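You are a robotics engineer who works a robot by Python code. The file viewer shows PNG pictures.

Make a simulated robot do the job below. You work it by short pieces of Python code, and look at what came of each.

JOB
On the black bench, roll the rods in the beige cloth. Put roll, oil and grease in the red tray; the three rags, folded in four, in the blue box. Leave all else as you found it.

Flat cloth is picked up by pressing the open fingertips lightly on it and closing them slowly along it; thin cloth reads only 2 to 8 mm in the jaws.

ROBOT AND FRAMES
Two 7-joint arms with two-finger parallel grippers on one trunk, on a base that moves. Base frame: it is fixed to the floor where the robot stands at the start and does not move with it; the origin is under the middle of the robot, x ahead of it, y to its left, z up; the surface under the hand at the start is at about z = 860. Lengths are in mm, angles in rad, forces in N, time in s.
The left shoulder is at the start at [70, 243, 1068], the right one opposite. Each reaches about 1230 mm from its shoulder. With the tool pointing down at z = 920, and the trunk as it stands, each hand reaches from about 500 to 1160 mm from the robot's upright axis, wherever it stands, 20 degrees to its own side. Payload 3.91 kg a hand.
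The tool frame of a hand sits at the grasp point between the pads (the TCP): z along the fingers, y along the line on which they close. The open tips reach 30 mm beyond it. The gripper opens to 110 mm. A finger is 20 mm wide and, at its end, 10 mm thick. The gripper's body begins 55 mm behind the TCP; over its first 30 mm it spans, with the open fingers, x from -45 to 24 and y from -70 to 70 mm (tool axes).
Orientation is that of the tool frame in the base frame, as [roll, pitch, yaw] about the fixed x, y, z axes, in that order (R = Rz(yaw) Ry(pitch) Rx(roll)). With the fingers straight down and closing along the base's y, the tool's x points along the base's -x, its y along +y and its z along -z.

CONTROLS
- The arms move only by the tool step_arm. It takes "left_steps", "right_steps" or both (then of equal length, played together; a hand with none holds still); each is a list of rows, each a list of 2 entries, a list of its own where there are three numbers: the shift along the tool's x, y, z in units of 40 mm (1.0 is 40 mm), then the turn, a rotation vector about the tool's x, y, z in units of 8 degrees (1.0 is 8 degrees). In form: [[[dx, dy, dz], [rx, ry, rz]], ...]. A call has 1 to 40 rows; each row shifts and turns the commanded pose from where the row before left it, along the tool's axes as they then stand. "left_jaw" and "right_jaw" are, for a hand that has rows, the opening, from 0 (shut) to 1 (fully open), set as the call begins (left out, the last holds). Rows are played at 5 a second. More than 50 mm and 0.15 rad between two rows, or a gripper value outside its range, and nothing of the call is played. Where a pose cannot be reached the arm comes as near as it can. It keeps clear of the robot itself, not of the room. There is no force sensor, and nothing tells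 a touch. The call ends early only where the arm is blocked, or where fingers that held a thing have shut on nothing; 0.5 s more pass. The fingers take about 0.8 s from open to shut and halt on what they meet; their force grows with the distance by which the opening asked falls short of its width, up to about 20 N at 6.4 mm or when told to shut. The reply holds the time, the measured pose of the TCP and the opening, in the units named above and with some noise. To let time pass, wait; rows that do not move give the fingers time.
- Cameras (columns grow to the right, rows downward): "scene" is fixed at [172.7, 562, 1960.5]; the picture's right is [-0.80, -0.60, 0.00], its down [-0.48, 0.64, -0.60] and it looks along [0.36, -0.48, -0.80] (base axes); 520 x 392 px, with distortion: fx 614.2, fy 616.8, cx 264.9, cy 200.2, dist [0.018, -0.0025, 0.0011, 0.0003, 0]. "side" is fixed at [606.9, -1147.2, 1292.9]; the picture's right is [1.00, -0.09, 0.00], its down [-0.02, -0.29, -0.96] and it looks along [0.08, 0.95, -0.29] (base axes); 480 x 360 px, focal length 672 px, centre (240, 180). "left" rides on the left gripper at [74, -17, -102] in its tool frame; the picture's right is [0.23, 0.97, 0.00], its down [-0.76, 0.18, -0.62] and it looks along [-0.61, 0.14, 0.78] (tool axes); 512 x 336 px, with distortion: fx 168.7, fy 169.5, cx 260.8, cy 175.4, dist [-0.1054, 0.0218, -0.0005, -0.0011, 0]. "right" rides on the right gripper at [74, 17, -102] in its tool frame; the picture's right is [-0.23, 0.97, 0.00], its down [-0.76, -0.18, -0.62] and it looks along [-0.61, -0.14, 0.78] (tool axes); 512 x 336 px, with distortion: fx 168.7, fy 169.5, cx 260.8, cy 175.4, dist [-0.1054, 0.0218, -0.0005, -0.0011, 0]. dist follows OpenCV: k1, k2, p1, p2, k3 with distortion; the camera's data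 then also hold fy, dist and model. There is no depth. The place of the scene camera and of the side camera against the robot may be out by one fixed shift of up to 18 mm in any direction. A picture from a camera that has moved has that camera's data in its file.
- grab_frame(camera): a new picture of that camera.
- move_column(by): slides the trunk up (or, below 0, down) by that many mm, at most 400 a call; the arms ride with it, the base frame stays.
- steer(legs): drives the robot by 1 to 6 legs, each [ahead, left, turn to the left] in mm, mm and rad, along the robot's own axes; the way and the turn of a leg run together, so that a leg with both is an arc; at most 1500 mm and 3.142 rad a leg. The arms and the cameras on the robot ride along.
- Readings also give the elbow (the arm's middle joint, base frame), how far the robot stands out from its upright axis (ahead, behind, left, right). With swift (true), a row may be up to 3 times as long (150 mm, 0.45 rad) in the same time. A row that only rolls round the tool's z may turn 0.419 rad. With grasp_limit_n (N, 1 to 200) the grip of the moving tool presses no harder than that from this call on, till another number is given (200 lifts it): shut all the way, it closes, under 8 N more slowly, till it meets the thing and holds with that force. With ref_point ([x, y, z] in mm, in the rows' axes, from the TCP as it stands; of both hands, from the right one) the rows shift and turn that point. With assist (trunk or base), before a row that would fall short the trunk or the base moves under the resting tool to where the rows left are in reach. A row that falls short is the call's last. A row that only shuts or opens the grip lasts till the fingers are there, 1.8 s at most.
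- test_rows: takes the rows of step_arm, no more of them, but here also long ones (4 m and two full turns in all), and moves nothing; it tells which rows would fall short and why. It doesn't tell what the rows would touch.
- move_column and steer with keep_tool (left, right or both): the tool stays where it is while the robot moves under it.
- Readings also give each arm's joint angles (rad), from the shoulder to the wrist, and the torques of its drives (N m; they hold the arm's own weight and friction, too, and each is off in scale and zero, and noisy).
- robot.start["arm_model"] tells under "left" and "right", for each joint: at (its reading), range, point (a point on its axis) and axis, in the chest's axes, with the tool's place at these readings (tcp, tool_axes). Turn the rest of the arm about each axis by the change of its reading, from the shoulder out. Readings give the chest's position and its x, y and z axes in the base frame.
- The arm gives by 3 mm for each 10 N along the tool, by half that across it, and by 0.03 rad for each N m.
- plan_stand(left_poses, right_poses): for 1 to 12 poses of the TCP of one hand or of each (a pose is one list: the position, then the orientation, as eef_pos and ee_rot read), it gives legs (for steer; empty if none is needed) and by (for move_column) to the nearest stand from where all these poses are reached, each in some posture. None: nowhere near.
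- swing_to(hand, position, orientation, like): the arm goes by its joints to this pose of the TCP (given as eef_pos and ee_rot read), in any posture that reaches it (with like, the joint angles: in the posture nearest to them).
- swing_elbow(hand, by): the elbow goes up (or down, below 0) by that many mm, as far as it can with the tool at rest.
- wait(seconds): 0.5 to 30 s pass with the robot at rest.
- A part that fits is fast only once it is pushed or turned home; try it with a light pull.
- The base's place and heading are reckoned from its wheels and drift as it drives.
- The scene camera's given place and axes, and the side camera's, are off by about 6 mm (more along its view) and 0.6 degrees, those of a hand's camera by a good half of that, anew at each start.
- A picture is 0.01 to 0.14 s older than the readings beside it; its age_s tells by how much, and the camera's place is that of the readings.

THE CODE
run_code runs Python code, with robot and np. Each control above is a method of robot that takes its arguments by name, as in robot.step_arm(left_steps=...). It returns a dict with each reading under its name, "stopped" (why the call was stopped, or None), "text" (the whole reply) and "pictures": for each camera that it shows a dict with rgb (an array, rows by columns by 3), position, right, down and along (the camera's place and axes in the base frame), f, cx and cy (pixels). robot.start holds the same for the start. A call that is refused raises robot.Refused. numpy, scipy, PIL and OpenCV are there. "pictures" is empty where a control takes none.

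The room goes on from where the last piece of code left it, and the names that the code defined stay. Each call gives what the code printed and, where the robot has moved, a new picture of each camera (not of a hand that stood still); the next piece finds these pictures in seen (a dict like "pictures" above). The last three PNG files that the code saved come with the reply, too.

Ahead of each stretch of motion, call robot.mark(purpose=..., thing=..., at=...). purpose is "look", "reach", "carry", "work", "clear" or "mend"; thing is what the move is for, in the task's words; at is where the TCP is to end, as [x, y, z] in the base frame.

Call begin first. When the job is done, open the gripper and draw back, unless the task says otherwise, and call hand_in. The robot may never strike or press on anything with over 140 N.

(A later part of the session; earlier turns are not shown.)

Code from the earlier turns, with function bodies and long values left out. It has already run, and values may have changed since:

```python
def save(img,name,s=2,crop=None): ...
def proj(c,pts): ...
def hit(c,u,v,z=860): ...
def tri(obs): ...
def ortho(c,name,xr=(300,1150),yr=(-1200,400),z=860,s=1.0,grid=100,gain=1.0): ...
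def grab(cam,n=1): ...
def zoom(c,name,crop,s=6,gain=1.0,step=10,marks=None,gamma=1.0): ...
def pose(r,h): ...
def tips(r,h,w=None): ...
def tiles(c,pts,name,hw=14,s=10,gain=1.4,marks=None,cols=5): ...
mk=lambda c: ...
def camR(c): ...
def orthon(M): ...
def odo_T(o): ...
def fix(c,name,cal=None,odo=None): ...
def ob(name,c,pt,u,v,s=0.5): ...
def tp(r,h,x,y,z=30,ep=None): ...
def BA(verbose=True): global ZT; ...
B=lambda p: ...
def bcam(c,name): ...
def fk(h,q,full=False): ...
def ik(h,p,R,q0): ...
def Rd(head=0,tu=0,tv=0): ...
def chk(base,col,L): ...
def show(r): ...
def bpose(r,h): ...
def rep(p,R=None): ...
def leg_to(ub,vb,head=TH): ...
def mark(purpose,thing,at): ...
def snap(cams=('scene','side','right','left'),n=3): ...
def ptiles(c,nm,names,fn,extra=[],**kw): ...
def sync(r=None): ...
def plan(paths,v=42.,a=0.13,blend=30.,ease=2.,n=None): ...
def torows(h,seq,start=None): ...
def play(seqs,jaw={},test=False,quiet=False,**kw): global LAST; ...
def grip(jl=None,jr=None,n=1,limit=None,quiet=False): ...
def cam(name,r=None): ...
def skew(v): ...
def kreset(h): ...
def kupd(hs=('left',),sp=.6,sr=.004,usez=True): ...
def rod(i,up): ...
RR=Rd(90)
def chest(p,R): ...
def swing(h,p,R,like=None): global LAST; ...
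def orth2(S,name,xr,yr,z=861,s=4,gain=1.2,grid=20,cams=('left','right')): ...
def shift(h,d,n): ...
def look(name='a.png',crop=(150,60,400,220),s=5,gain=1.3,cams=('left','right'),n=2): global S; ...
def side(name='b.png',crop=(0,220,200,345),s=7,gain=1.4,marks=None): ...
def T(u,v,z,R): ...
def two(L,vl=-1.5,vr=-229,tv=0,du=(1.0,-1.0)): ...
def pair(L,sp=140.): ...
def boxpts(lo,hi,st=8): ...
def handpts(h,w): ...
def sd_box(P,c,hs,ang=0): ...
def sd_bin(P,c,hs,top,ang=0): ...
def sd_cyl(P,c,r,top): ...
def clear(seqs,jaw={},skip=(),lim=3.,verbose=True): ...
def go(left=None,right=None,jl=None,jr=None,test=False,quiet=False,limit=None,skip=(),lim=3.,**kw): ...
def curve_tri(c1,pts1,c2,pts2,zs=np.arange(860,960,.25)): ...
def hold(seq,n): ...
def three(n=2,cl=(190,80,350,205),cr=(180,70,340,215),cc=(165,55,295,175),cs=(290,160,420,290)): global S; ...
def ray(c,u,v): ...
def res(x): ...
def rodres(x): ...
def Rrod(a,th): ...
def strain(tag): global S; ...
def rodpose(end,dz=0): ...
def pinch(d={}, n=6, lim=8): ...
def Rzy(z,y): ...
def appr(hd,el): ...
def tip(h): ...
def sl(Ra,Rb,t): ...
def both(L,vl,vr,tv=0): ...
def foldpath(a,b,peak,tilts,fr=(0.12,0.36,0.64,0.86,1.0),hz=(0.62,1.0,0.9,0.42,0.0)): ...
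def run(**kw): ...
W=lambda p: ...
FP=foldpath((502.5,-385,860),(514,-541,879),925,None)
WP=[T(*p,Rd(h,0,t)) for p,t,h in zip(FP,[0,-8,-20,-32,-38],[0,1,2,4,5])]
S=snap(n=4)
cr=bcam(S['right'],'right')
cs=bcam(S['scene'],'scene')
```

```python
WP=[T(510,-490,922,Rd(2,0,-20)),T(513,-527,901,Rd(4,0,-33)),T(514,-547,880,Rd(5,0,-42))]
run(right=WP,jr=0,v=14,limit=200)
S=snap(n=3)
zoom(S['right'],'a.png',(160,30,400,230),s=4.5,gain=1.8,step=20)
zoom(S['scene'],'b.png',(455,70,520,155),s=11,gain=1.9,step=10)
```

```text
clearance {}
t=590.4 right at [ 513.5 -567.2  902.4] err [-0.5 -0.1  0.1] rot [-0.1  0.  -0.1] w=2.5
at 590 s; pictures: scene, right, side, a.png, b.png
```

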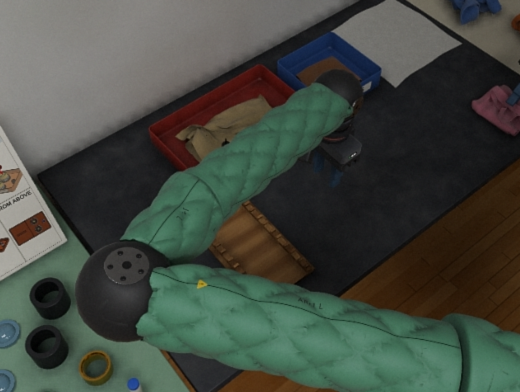

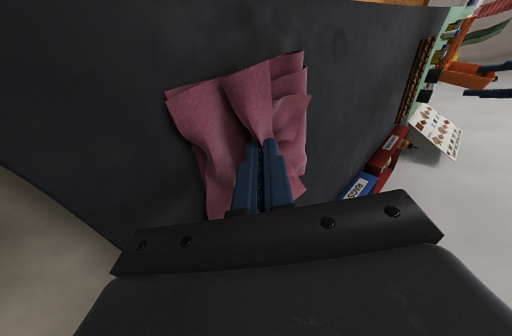

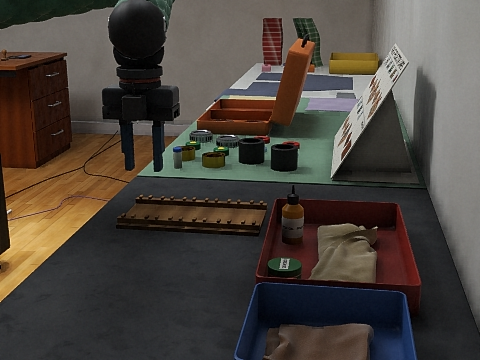

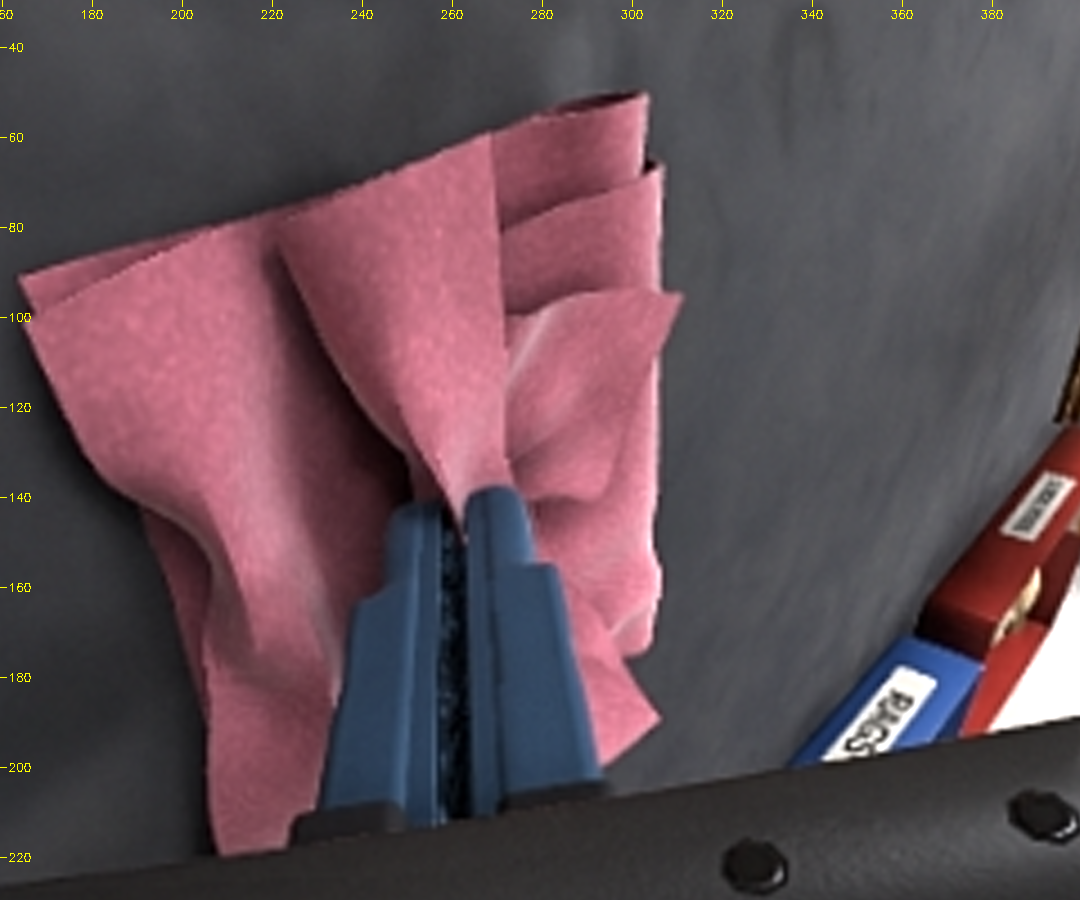

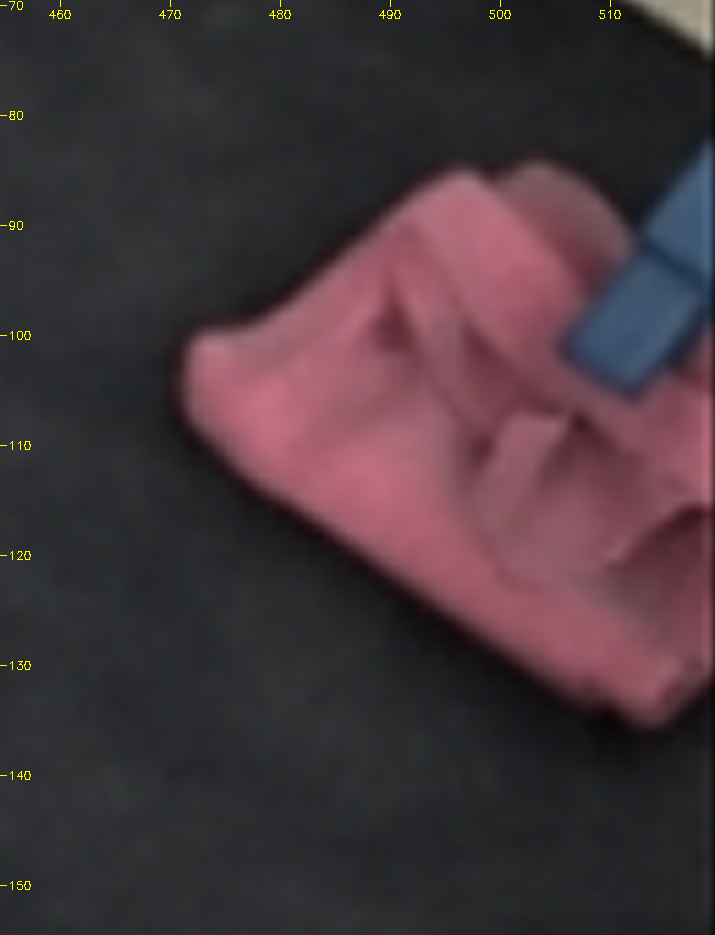

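```python
mark('clear','pink rag',(514,-625,945))
R42=Rd(5,0,-42)
play({'right':[T(514,-549,881.5,R42),T(514,-553,883,R42),T(514,-559,884,R42)]},{'right':16},quiet=True)
run(right=[T(515,-592,886,R42),T(516,-612,915,Rd(5,0,-32))],jr=16,v=10)
S=snap(n=3)
zoom(S['right'],'a.png',(190,30,430,230),s=4.5,gain=1.8,step=20)
zoom(S['scene'],'b.png',(455,70,520,155),s=11,gain=1.9,step=10)
```

```text
clearance {}
t=593.6 right at [ 515.9 -628.5  940.3] err [-0.1 -0.6 -0.1] rot [ 0.3  0.1 -0.2] w=15.5
at 594 s; pictures: scene, right, side, a.png, b.png
```

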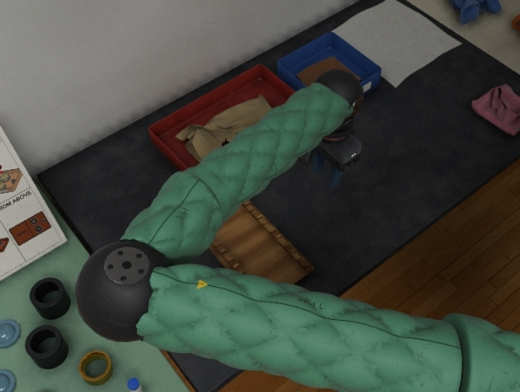

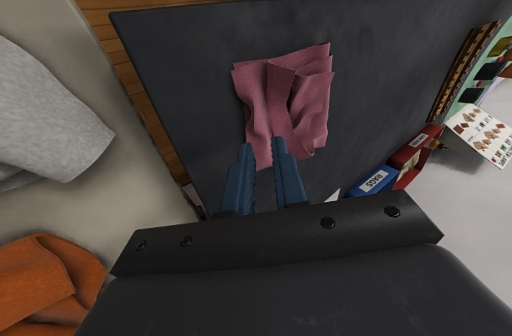

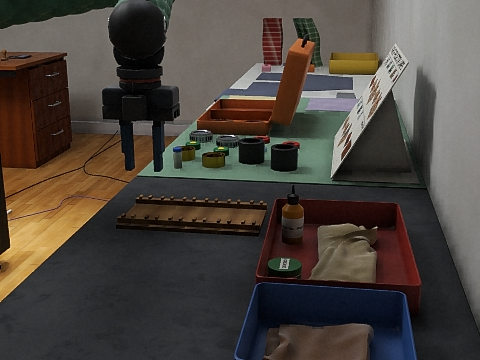

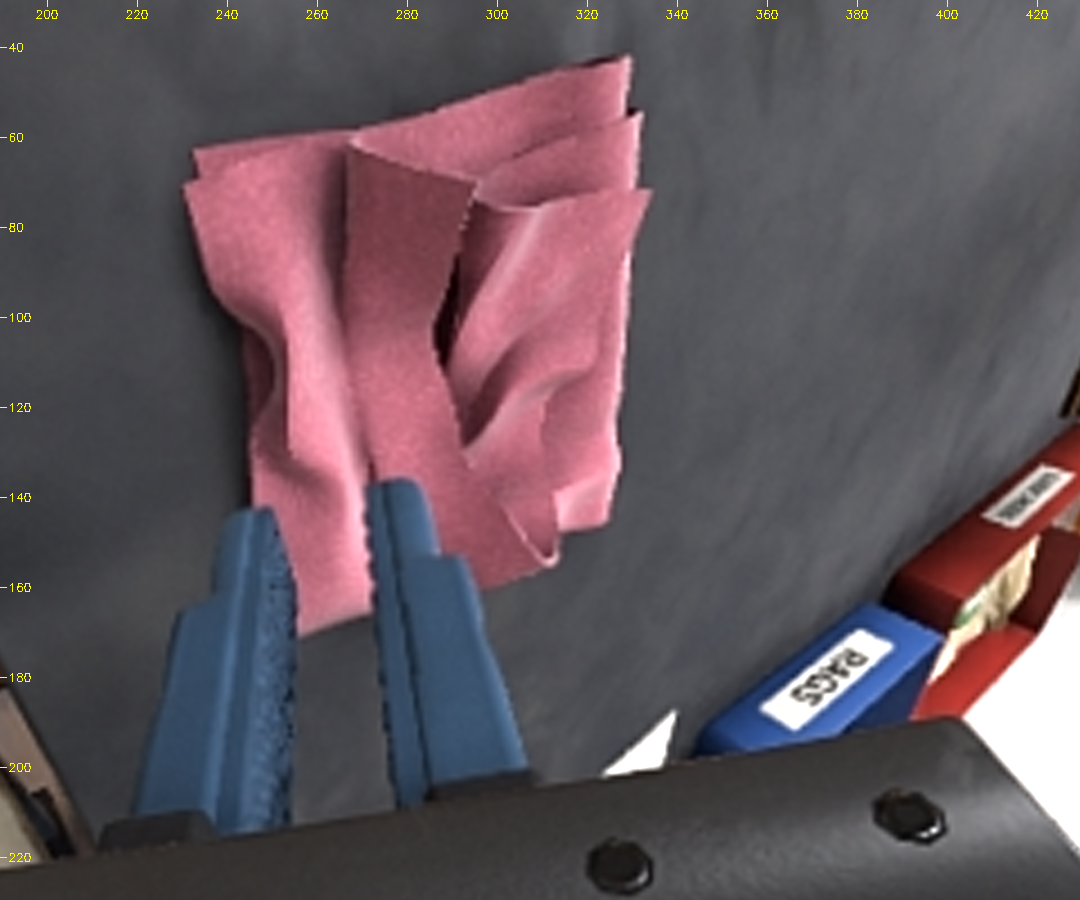

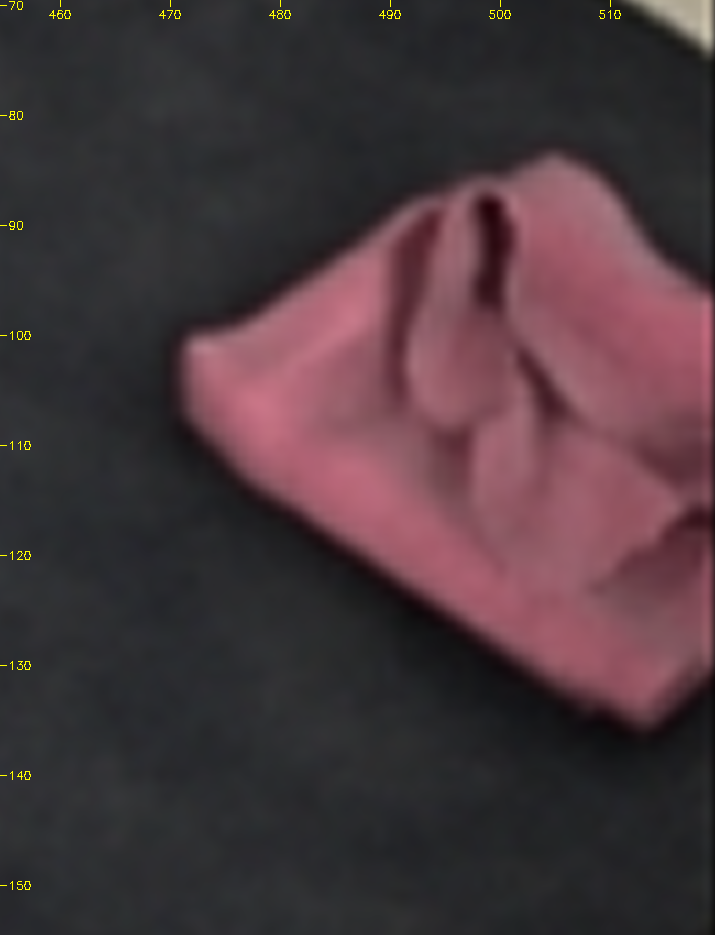

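```python
S=snap(n=4)
cr=bcam(S['right'],'right');cs=bcam(S['scene'],'scene')
for nm,a,b in [('outer corner',(502,124),(334,72)),('inner corner',(508.5,123),(295,70)),('spine near',(513,135),(329,43)),('spine far',(472,102),(325,145)),('loop tip',(492,105),(313,155)),('edge kink',(498,108),(322,112))]:
    print(nm,tri([(cs,*a),(cr,*b)]))
ortho(cr,'a.png',xr=(420,620),yr=(-640,-420),z=872,s=4.5,grid=20,gain=1.7)
ortho(cs,'b.png',xr=(420,620),yr=(-640,-420),z=872,s=4.5,grid=20,gain=1.9)
```

```text
outer corner (array([ 479.9, -480.7,  881.1]), [0.8255813012359658, 0.8255813012361355])
inner corner (array([ 477. , -519.3,  856.7]), [5.524394176811577, 5.524394176811378])
spine near (array([ 447.4, -482.1,  872. ]), [1.3945523141210907, 1.3945523141208833])
spine far (array([ 575.6, -486.1,  878.6]), [1.8170603754470562, 1.8170603754466768])
loop tip (array([ 554.4, -523.9,  883.6]), [18.839970988361397, 18.83997098836141])
edge kink (array([ 517.9, -508.4,  888.2]), [0.910139108978971, 0.9101391089790635])
at 594 s; pictures: a.png, b.png
```

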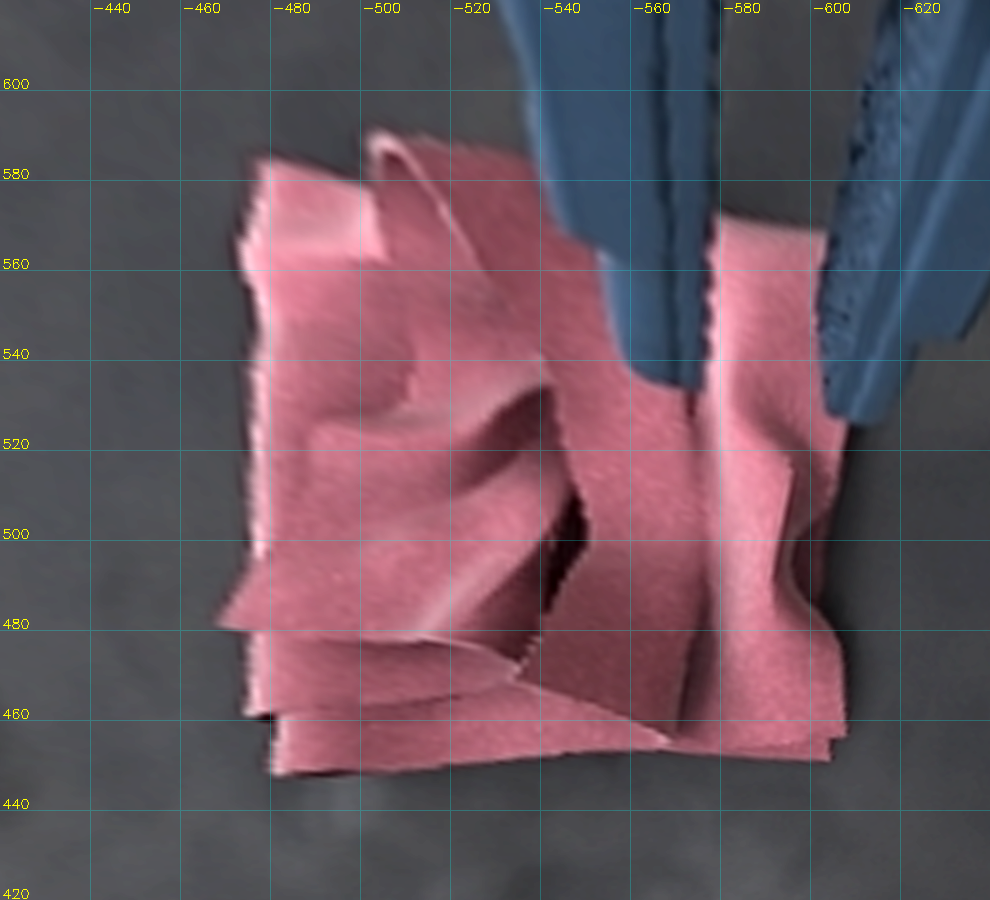

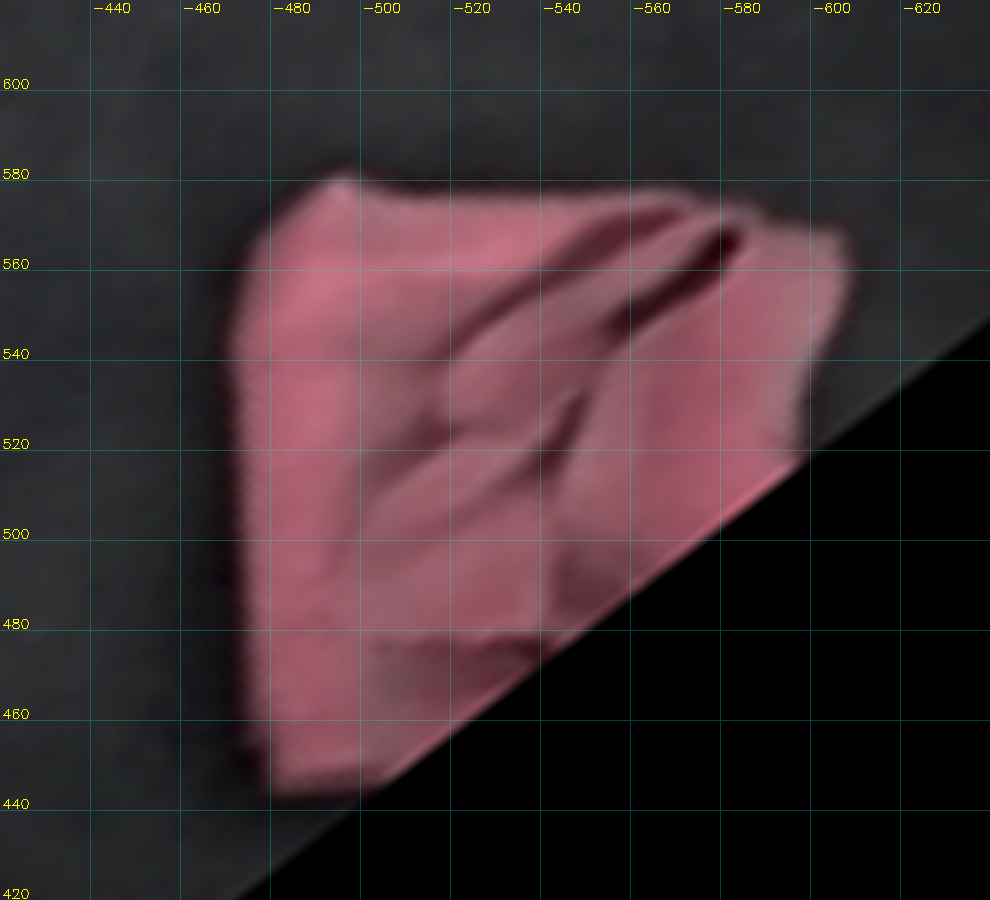

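```python
mark('mend','pink rag',(517,-628,930))
PP=[T(517,-545,932,Rd(50,0,-12)),T(517,-472,905,Rd(90,0,0)),T(517,-472,878,RR),T(517,-492,874,RR),T(517,-525,871,RR),T(516,-562,871,RR),T(515,-595,875,RR),T(515,-628,898,RR)]
run(right=PP,jr=44,v=[30,30,12,10,11,11,11,14])
S=snap(n=3)
zoom(S['right'],'a.png',(170,70,360,220),s=5.5,gain=1.8,step=20)
zoom(S['scene'],'b.png',(455,70,520,155),s=11,gain=1.9,step=10)
```

```text
clearance {}
t=600.2 right at [ 514.9 -628.7  927.6] err [-0.1 -0.7 -0.4] rot [-0.1 -0.   0. ] w=43.5
at 600 s; pictures: scene, right, side, a.png, b.png
```

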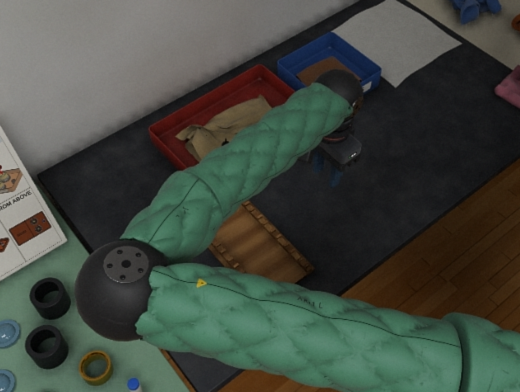

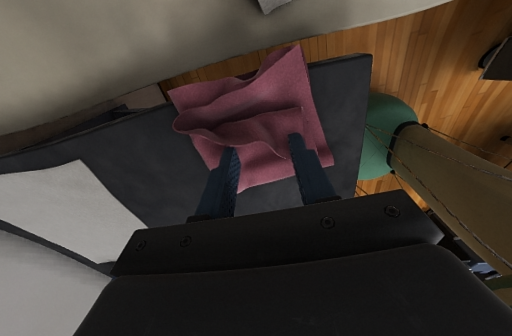

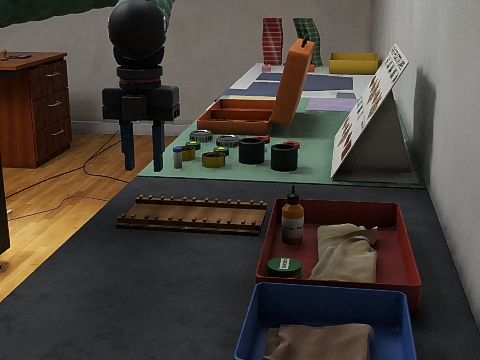

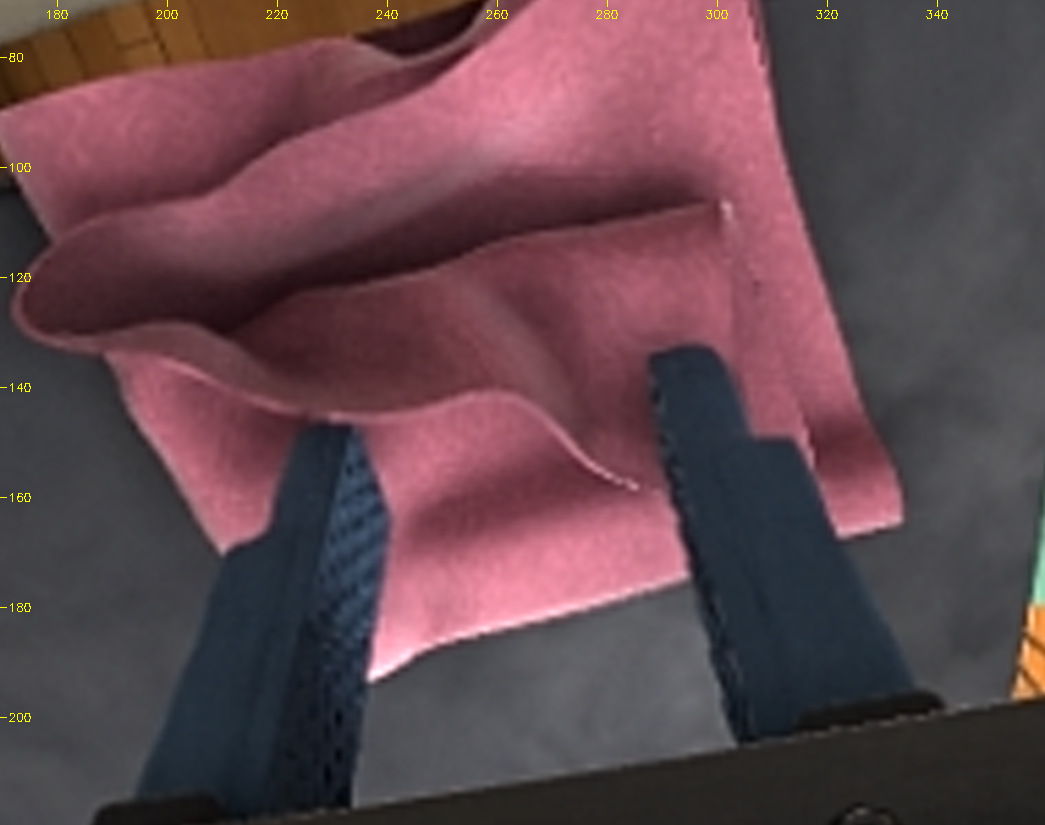

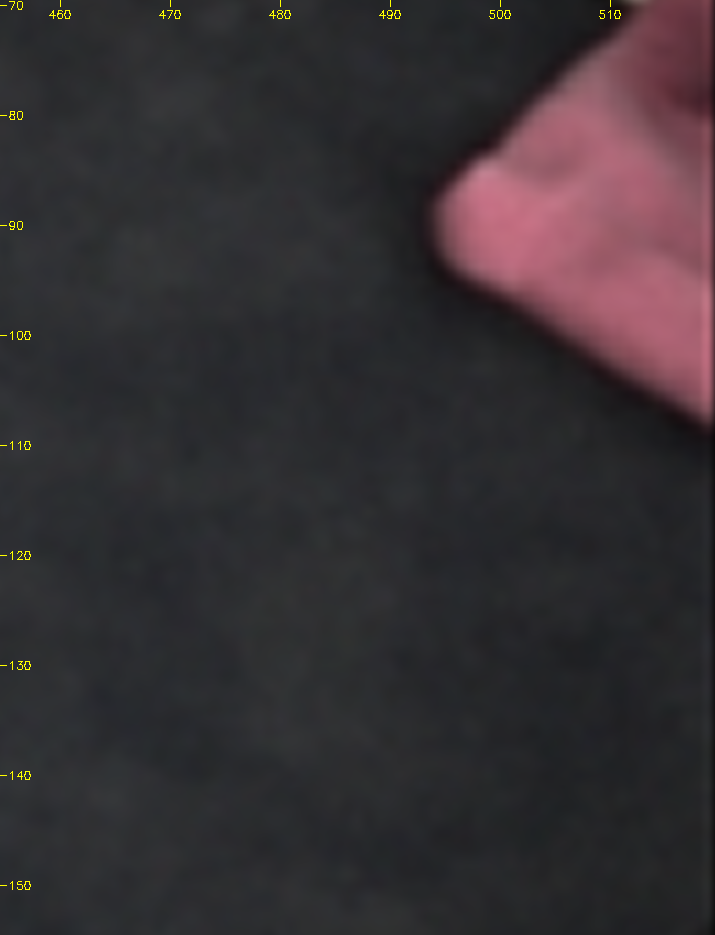

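```python
S=snap(n=4)
cr=bcam(S['right'],'right');cs=bcam(S['scene'],'scene')
ortho(cr,'a.png',xr=(400,620),yr=(-730,-510),z=865,s=4.5,grid=20,gain=1.7)
zoom(S['right'],'b.png',(150,30,360,220),s=5,gain=1.8,step=20)
print(tri([(cs,495,88),(cr,237,193)]))
```

```text
(array([ 565.3, -565.4,  878.6]), [4.070485385813609, 4.07048538581359])
at 600 s; pictures: a.png, b.png
```

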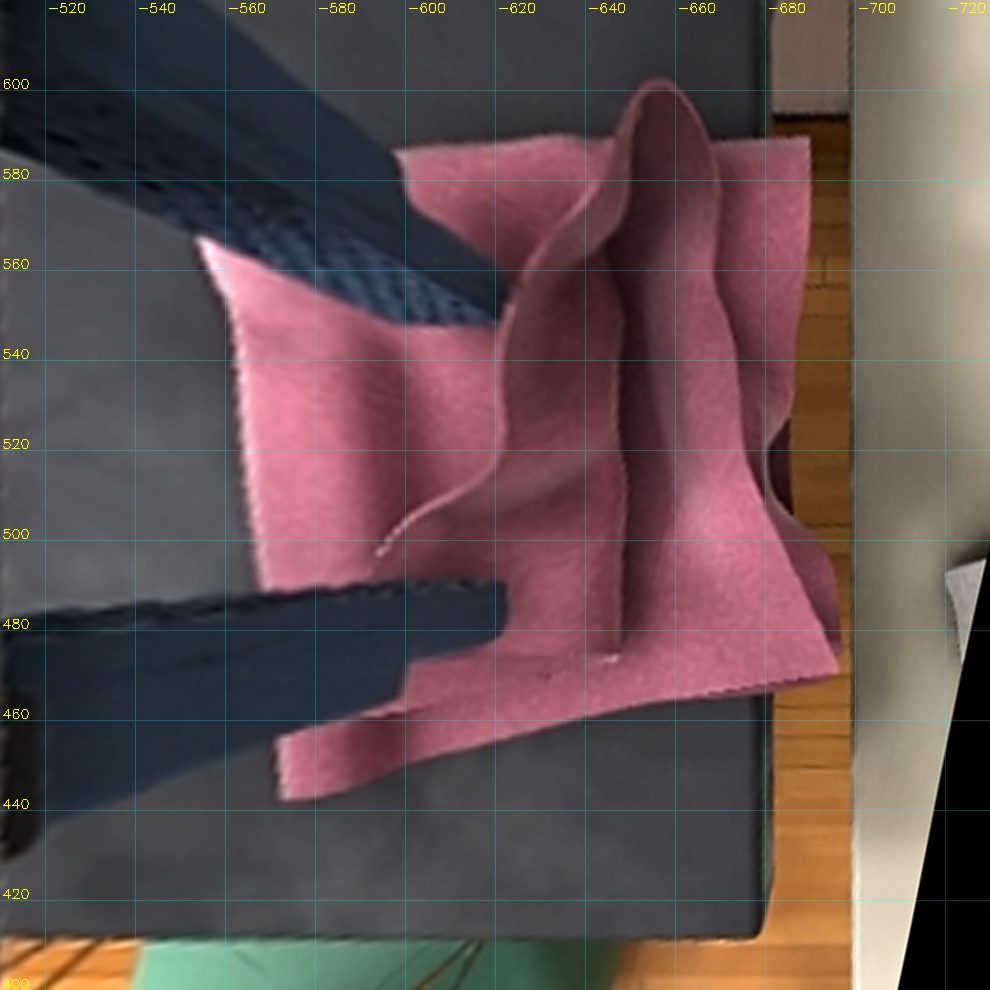

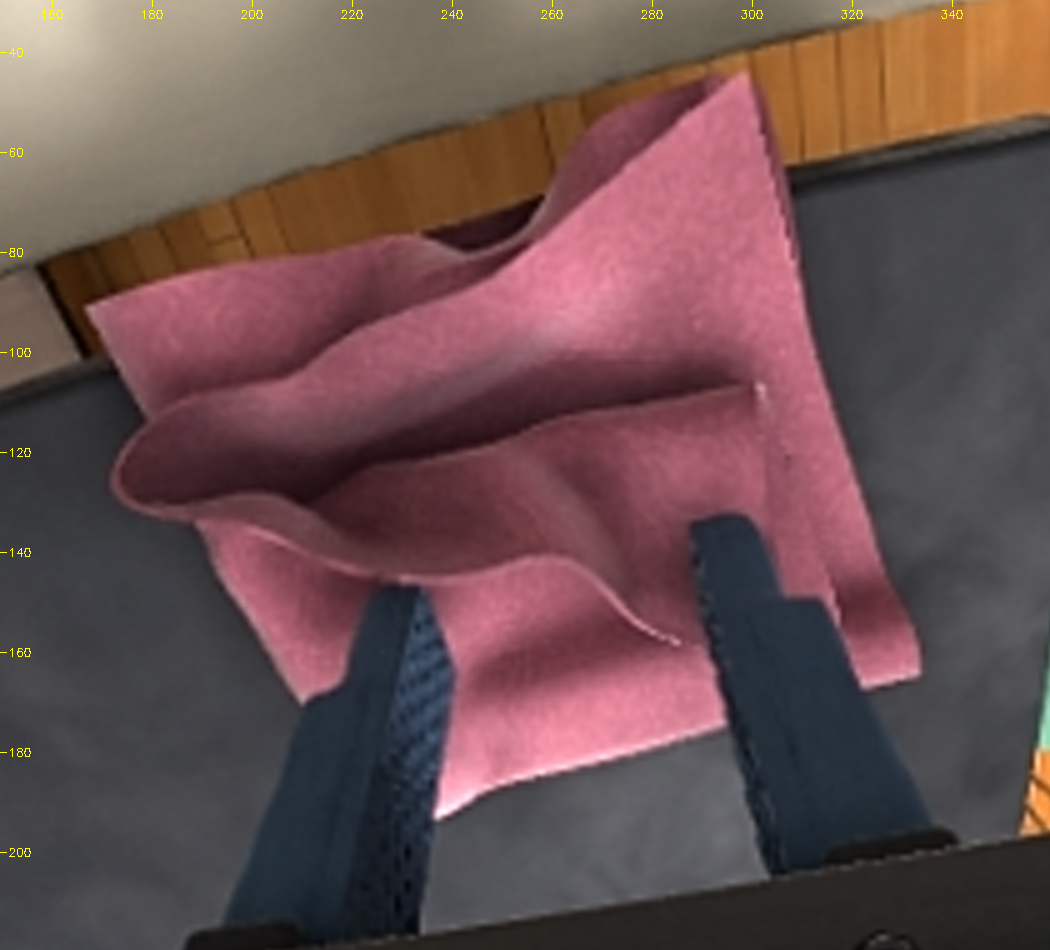

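```python
mark('reach','pink rag',(516,-580,920))
run(right=[T(515,-615,912,Rd(60,0,0)),T(516,-590,908,Rd(20,0,1.5)),T(516,-580,892,Rd(4,0,2.5))],jr=44,v=25)
S=snap(n=3)
cr=bcam(S['right'],'right')
ortho(cr,'a.png',xr=(400,620),yr=(-730,-510),z=871,s=4.5,grid=20,gain=1.7)
zoom(S['right'],'b.png',(120,40,330,230),s=5,gain=1.8,step=20)
```

```text
clearance {}
t=603.4 right at [ 515.5 -579.   921.7] err [-0.5 -0.3 -0.3] rot [-0.   0.1  0.2] w=43.5
at 603 s; pictures: scene, right, side, a.png, b.png
```

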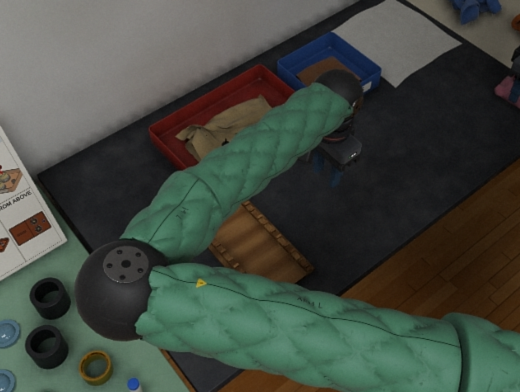

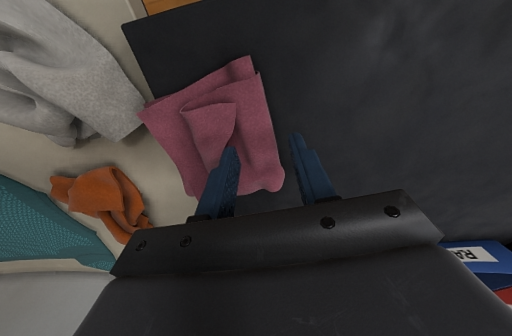

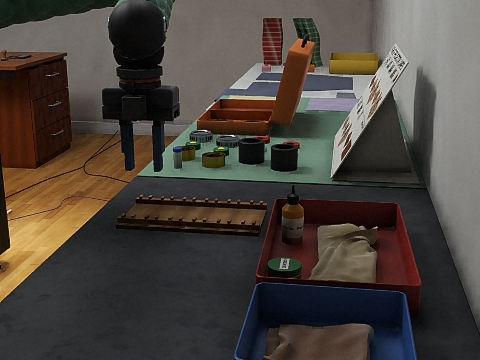

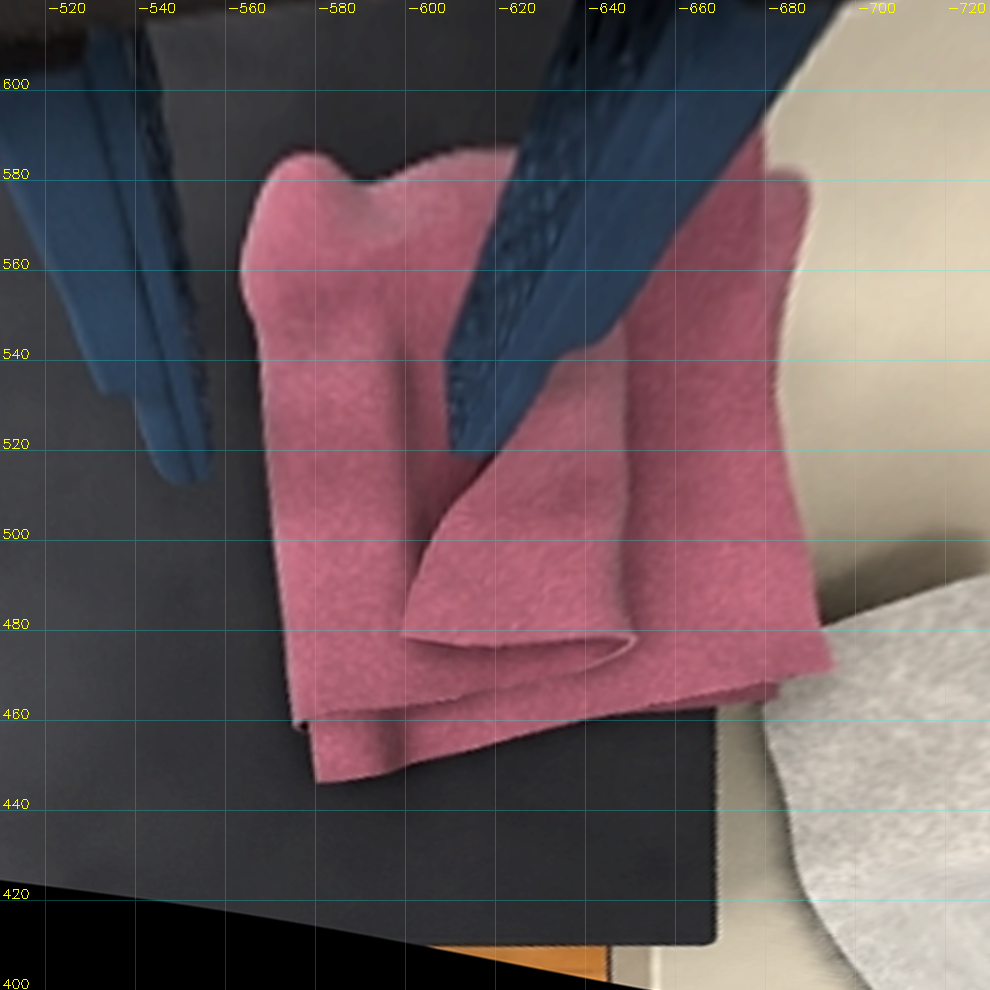

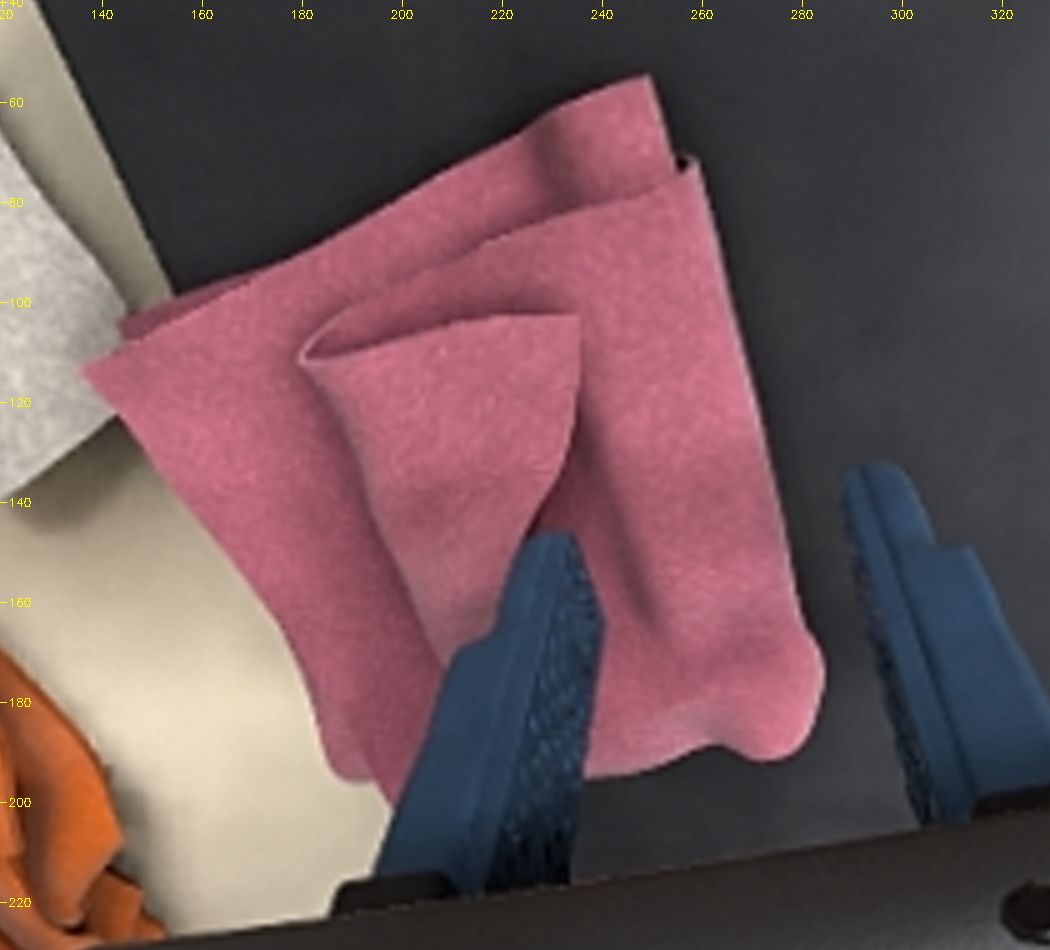

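```python
R4=Rd(4.5,0,2.6)
go(right=[T(519,-584,877,R4),T(519.5,-585,861.5,R4)],v=[12,6],jr=42)
N=6
seq=[T(519.5+1.2*(k+1)/N,-585-16*(k+1)/N,861.5-0.5*(k+1)/N,Rd(4.5,0,2.6+1.4*(k+1)/N)) for k in range(N)]
r=play({'right':hold(seq,2)},{'right':0},grasp_limit_n=14)
S=snap(('right',),n=2)
zoom(S['right'],'b.png',(120,40,330,230),s=5,gain=1.8,step=20)
```

```text
clearance {}
t=604.9 right at [ 519.  -583.9  892.7] err [-0.5 -0.2  1.2] rot [-0.   0.1 -0.3] w=43.5
t=606.6 right at [ 520.2 -598.1  893.3] err [-0.5  0.8  2.4] rot [ 0.  -0.   0.2] w=7.5
at 607 s; pictures: scene, right, side, b.png
```

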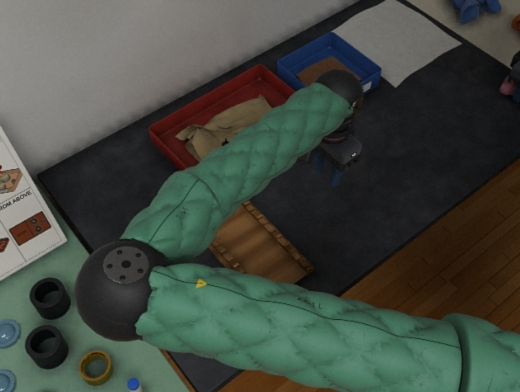

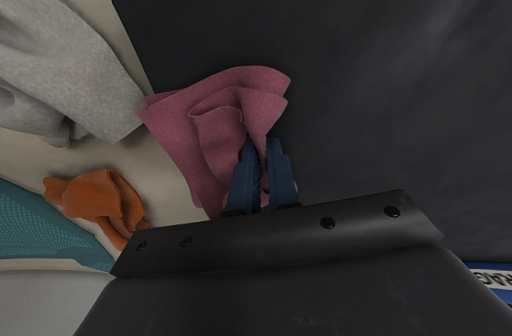

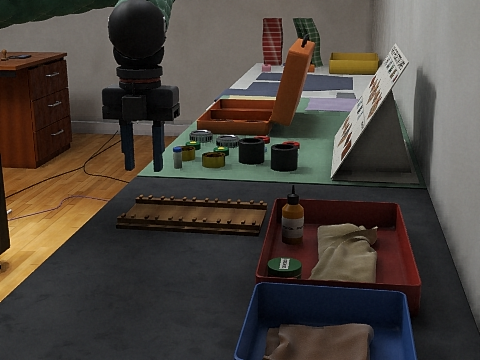

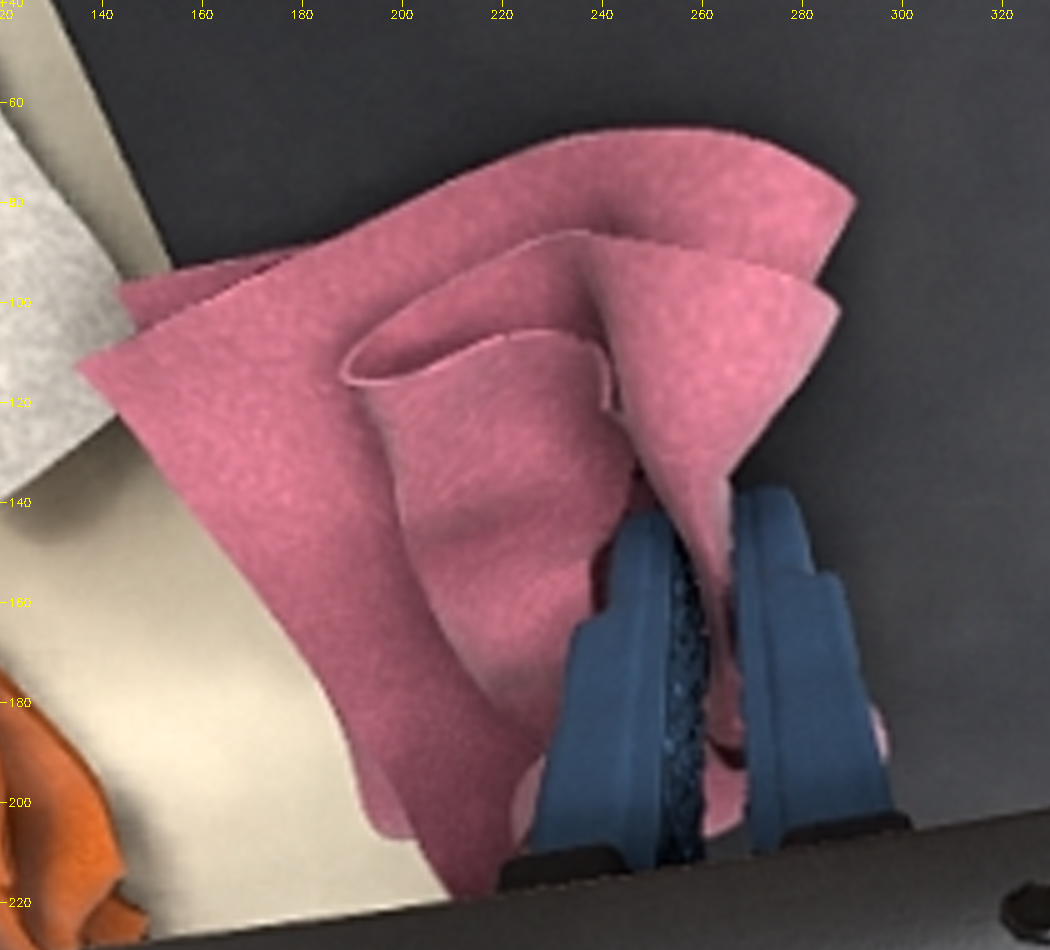

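```python
mark('carry','pink rag',(863,-245,905))
run(right=[T(522,-603,905,Rd(4,0,4)),T(535,-590,965,Rd(2,0,2)),T(570,-560,1000,Rd(0,0,0))],jr=0,v=16,limit=200)
S=snap(n=3)
zoom(S['right'],'a.png',(160,40,350,220),s=5.5,gain=1.8,step=20)
zoom(S['scene'],'b.png',(440,20,520,120),s=10,gain=1.9,step=10)
zoom(S['side'],'c.png',(0,200,200,360),s=5,gain=1.6,step=20)
```

```text
clearance {}
t=609.6 right at [ 569.8 -560.2 1029. ] err [-0.2 -0.2 -1. ] rot [-0.2  0.1  0.3] w=5.0
at 610 s; pictures: scene, right, side, a.png, b.png, c.png
```

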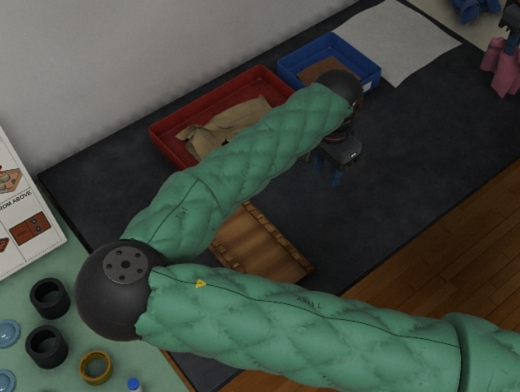

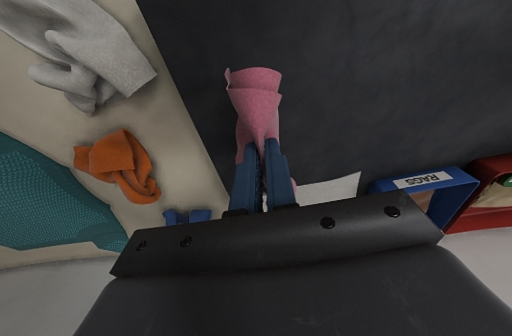

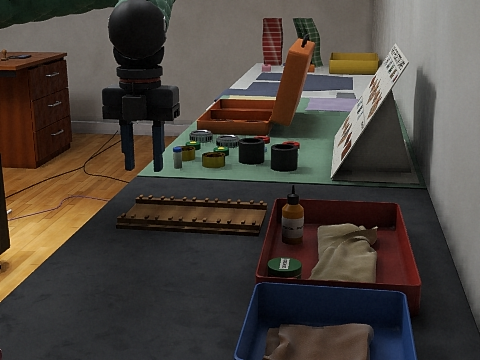

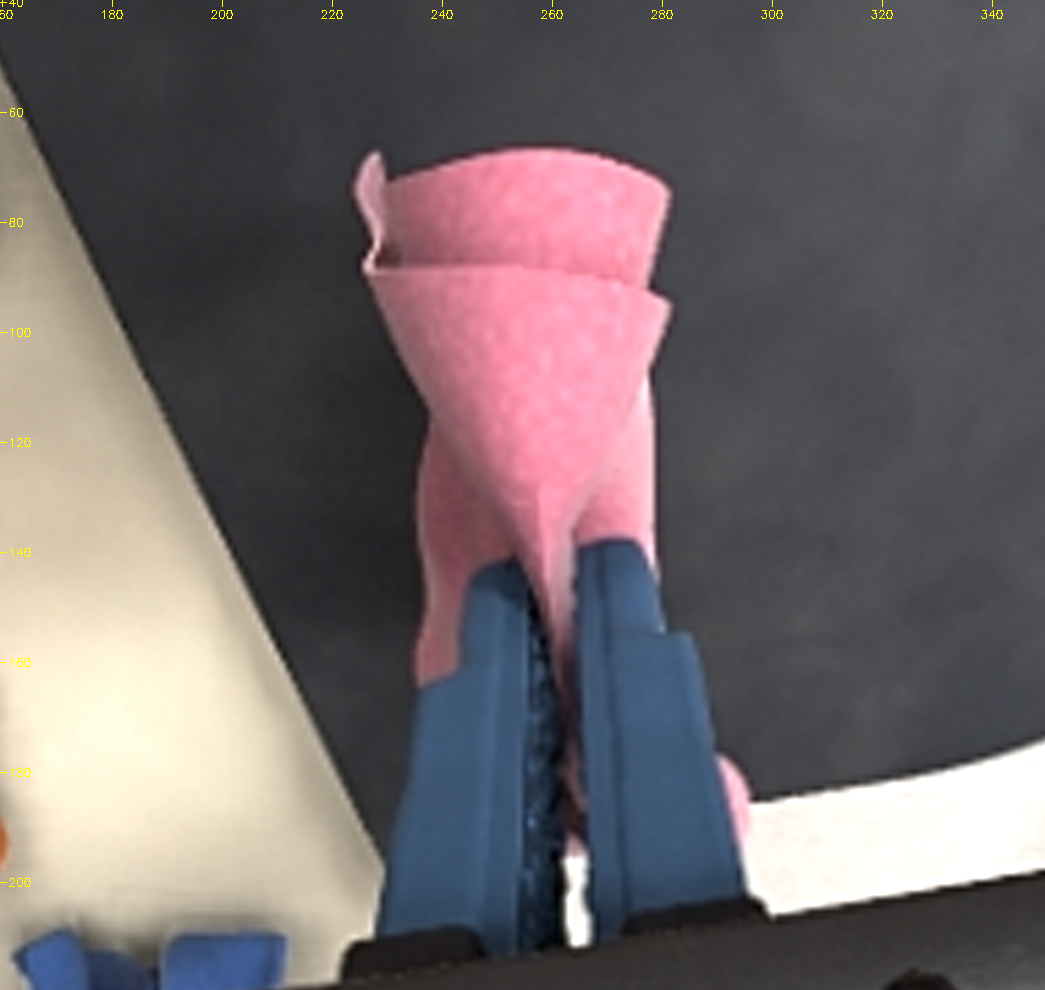

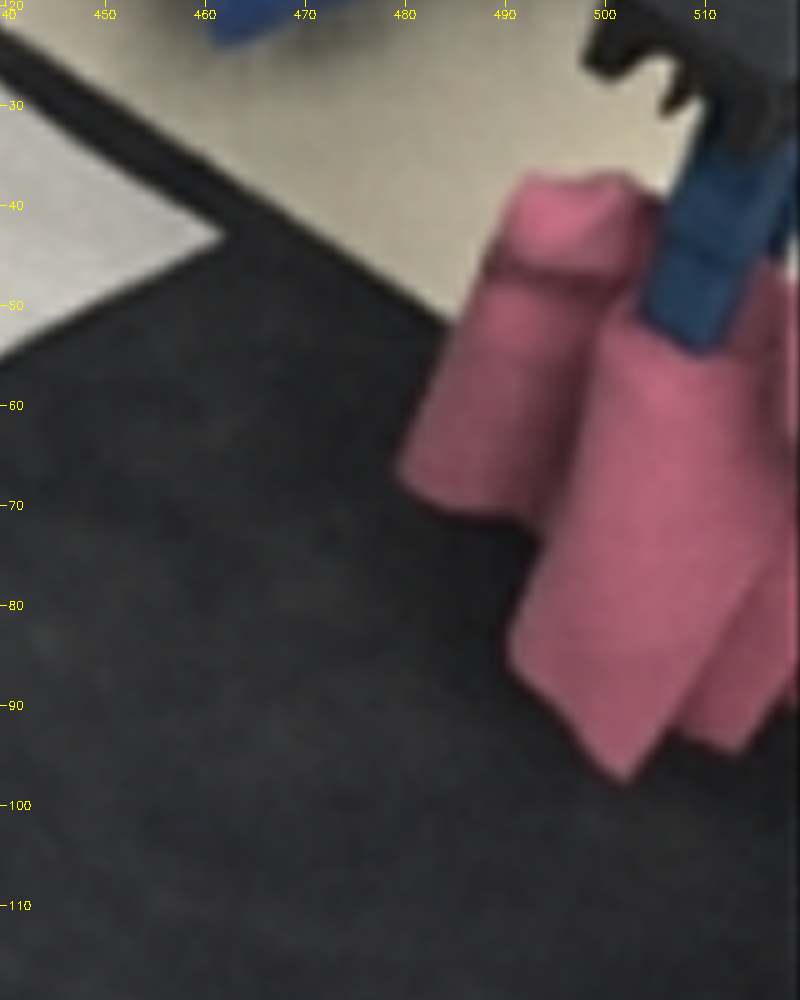

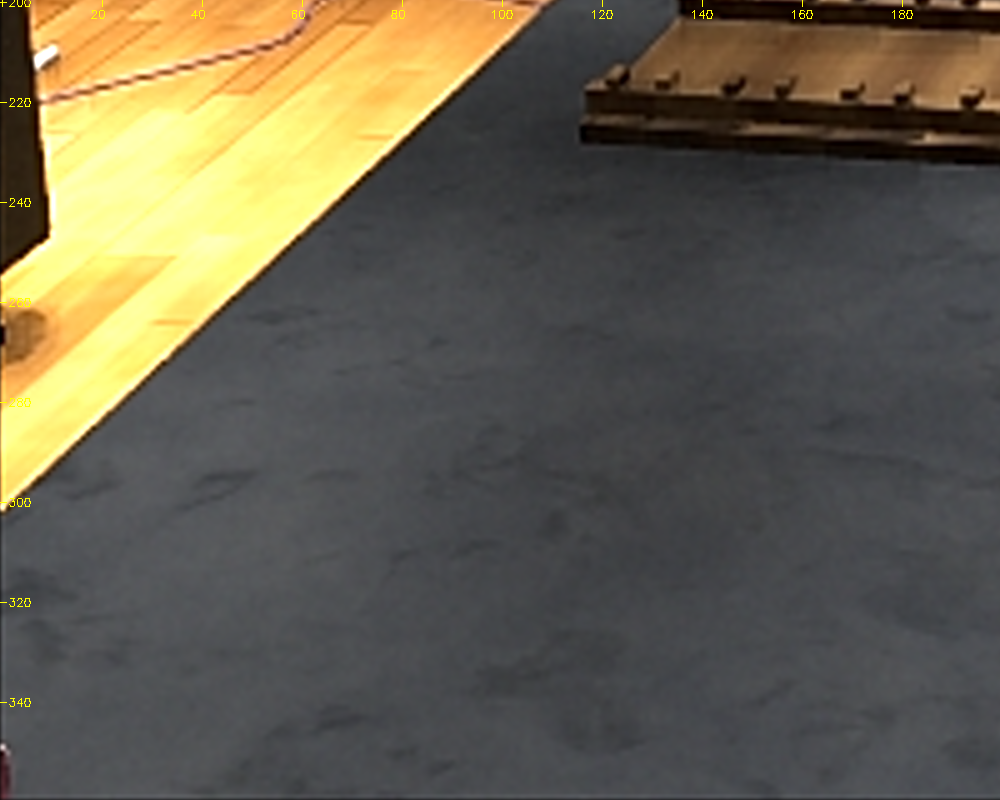

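```python
P1=[T(720,-500,1000,Rd(0,0,0)),T(860,-445,990,Rd(0,0,0))]
P2=[T(863,-352,982,Rd(0,0,3)),T(863,-303,957,Rd(0,0,8)),T(863,-270,914,Rd(0,0,13)),T(863,-246,881,Rd(0,0,16))]
go(right=P1+P2,test=True,v=[28,28,20,14,12,10])
run(right=P1,jr=0,v=28,limit=200)
S=snap(n=3)
zoom(S['right'],'a.png',(160,40,350,220),s=5.5,gain=1.8,step=20)
zoom(S['scene'],'b.png',(340,0,440,90),s=10,gain=1.7,step=10)
zoom(S['side'],'c.png',(230,200,440,360),s=5,gain=1.6,step=20)
```

```text
clearance {}
31 rows: every row is in reach
clearance {}
t=613.2 right at [ 859.6 -444.4 1019.7] err [-0.4  0.6 -0.3] rot [-0.2  0.2 -0.2] w=5.0
at 614 s; pictures: scene, right, side, a.png, b.png, c.png
```

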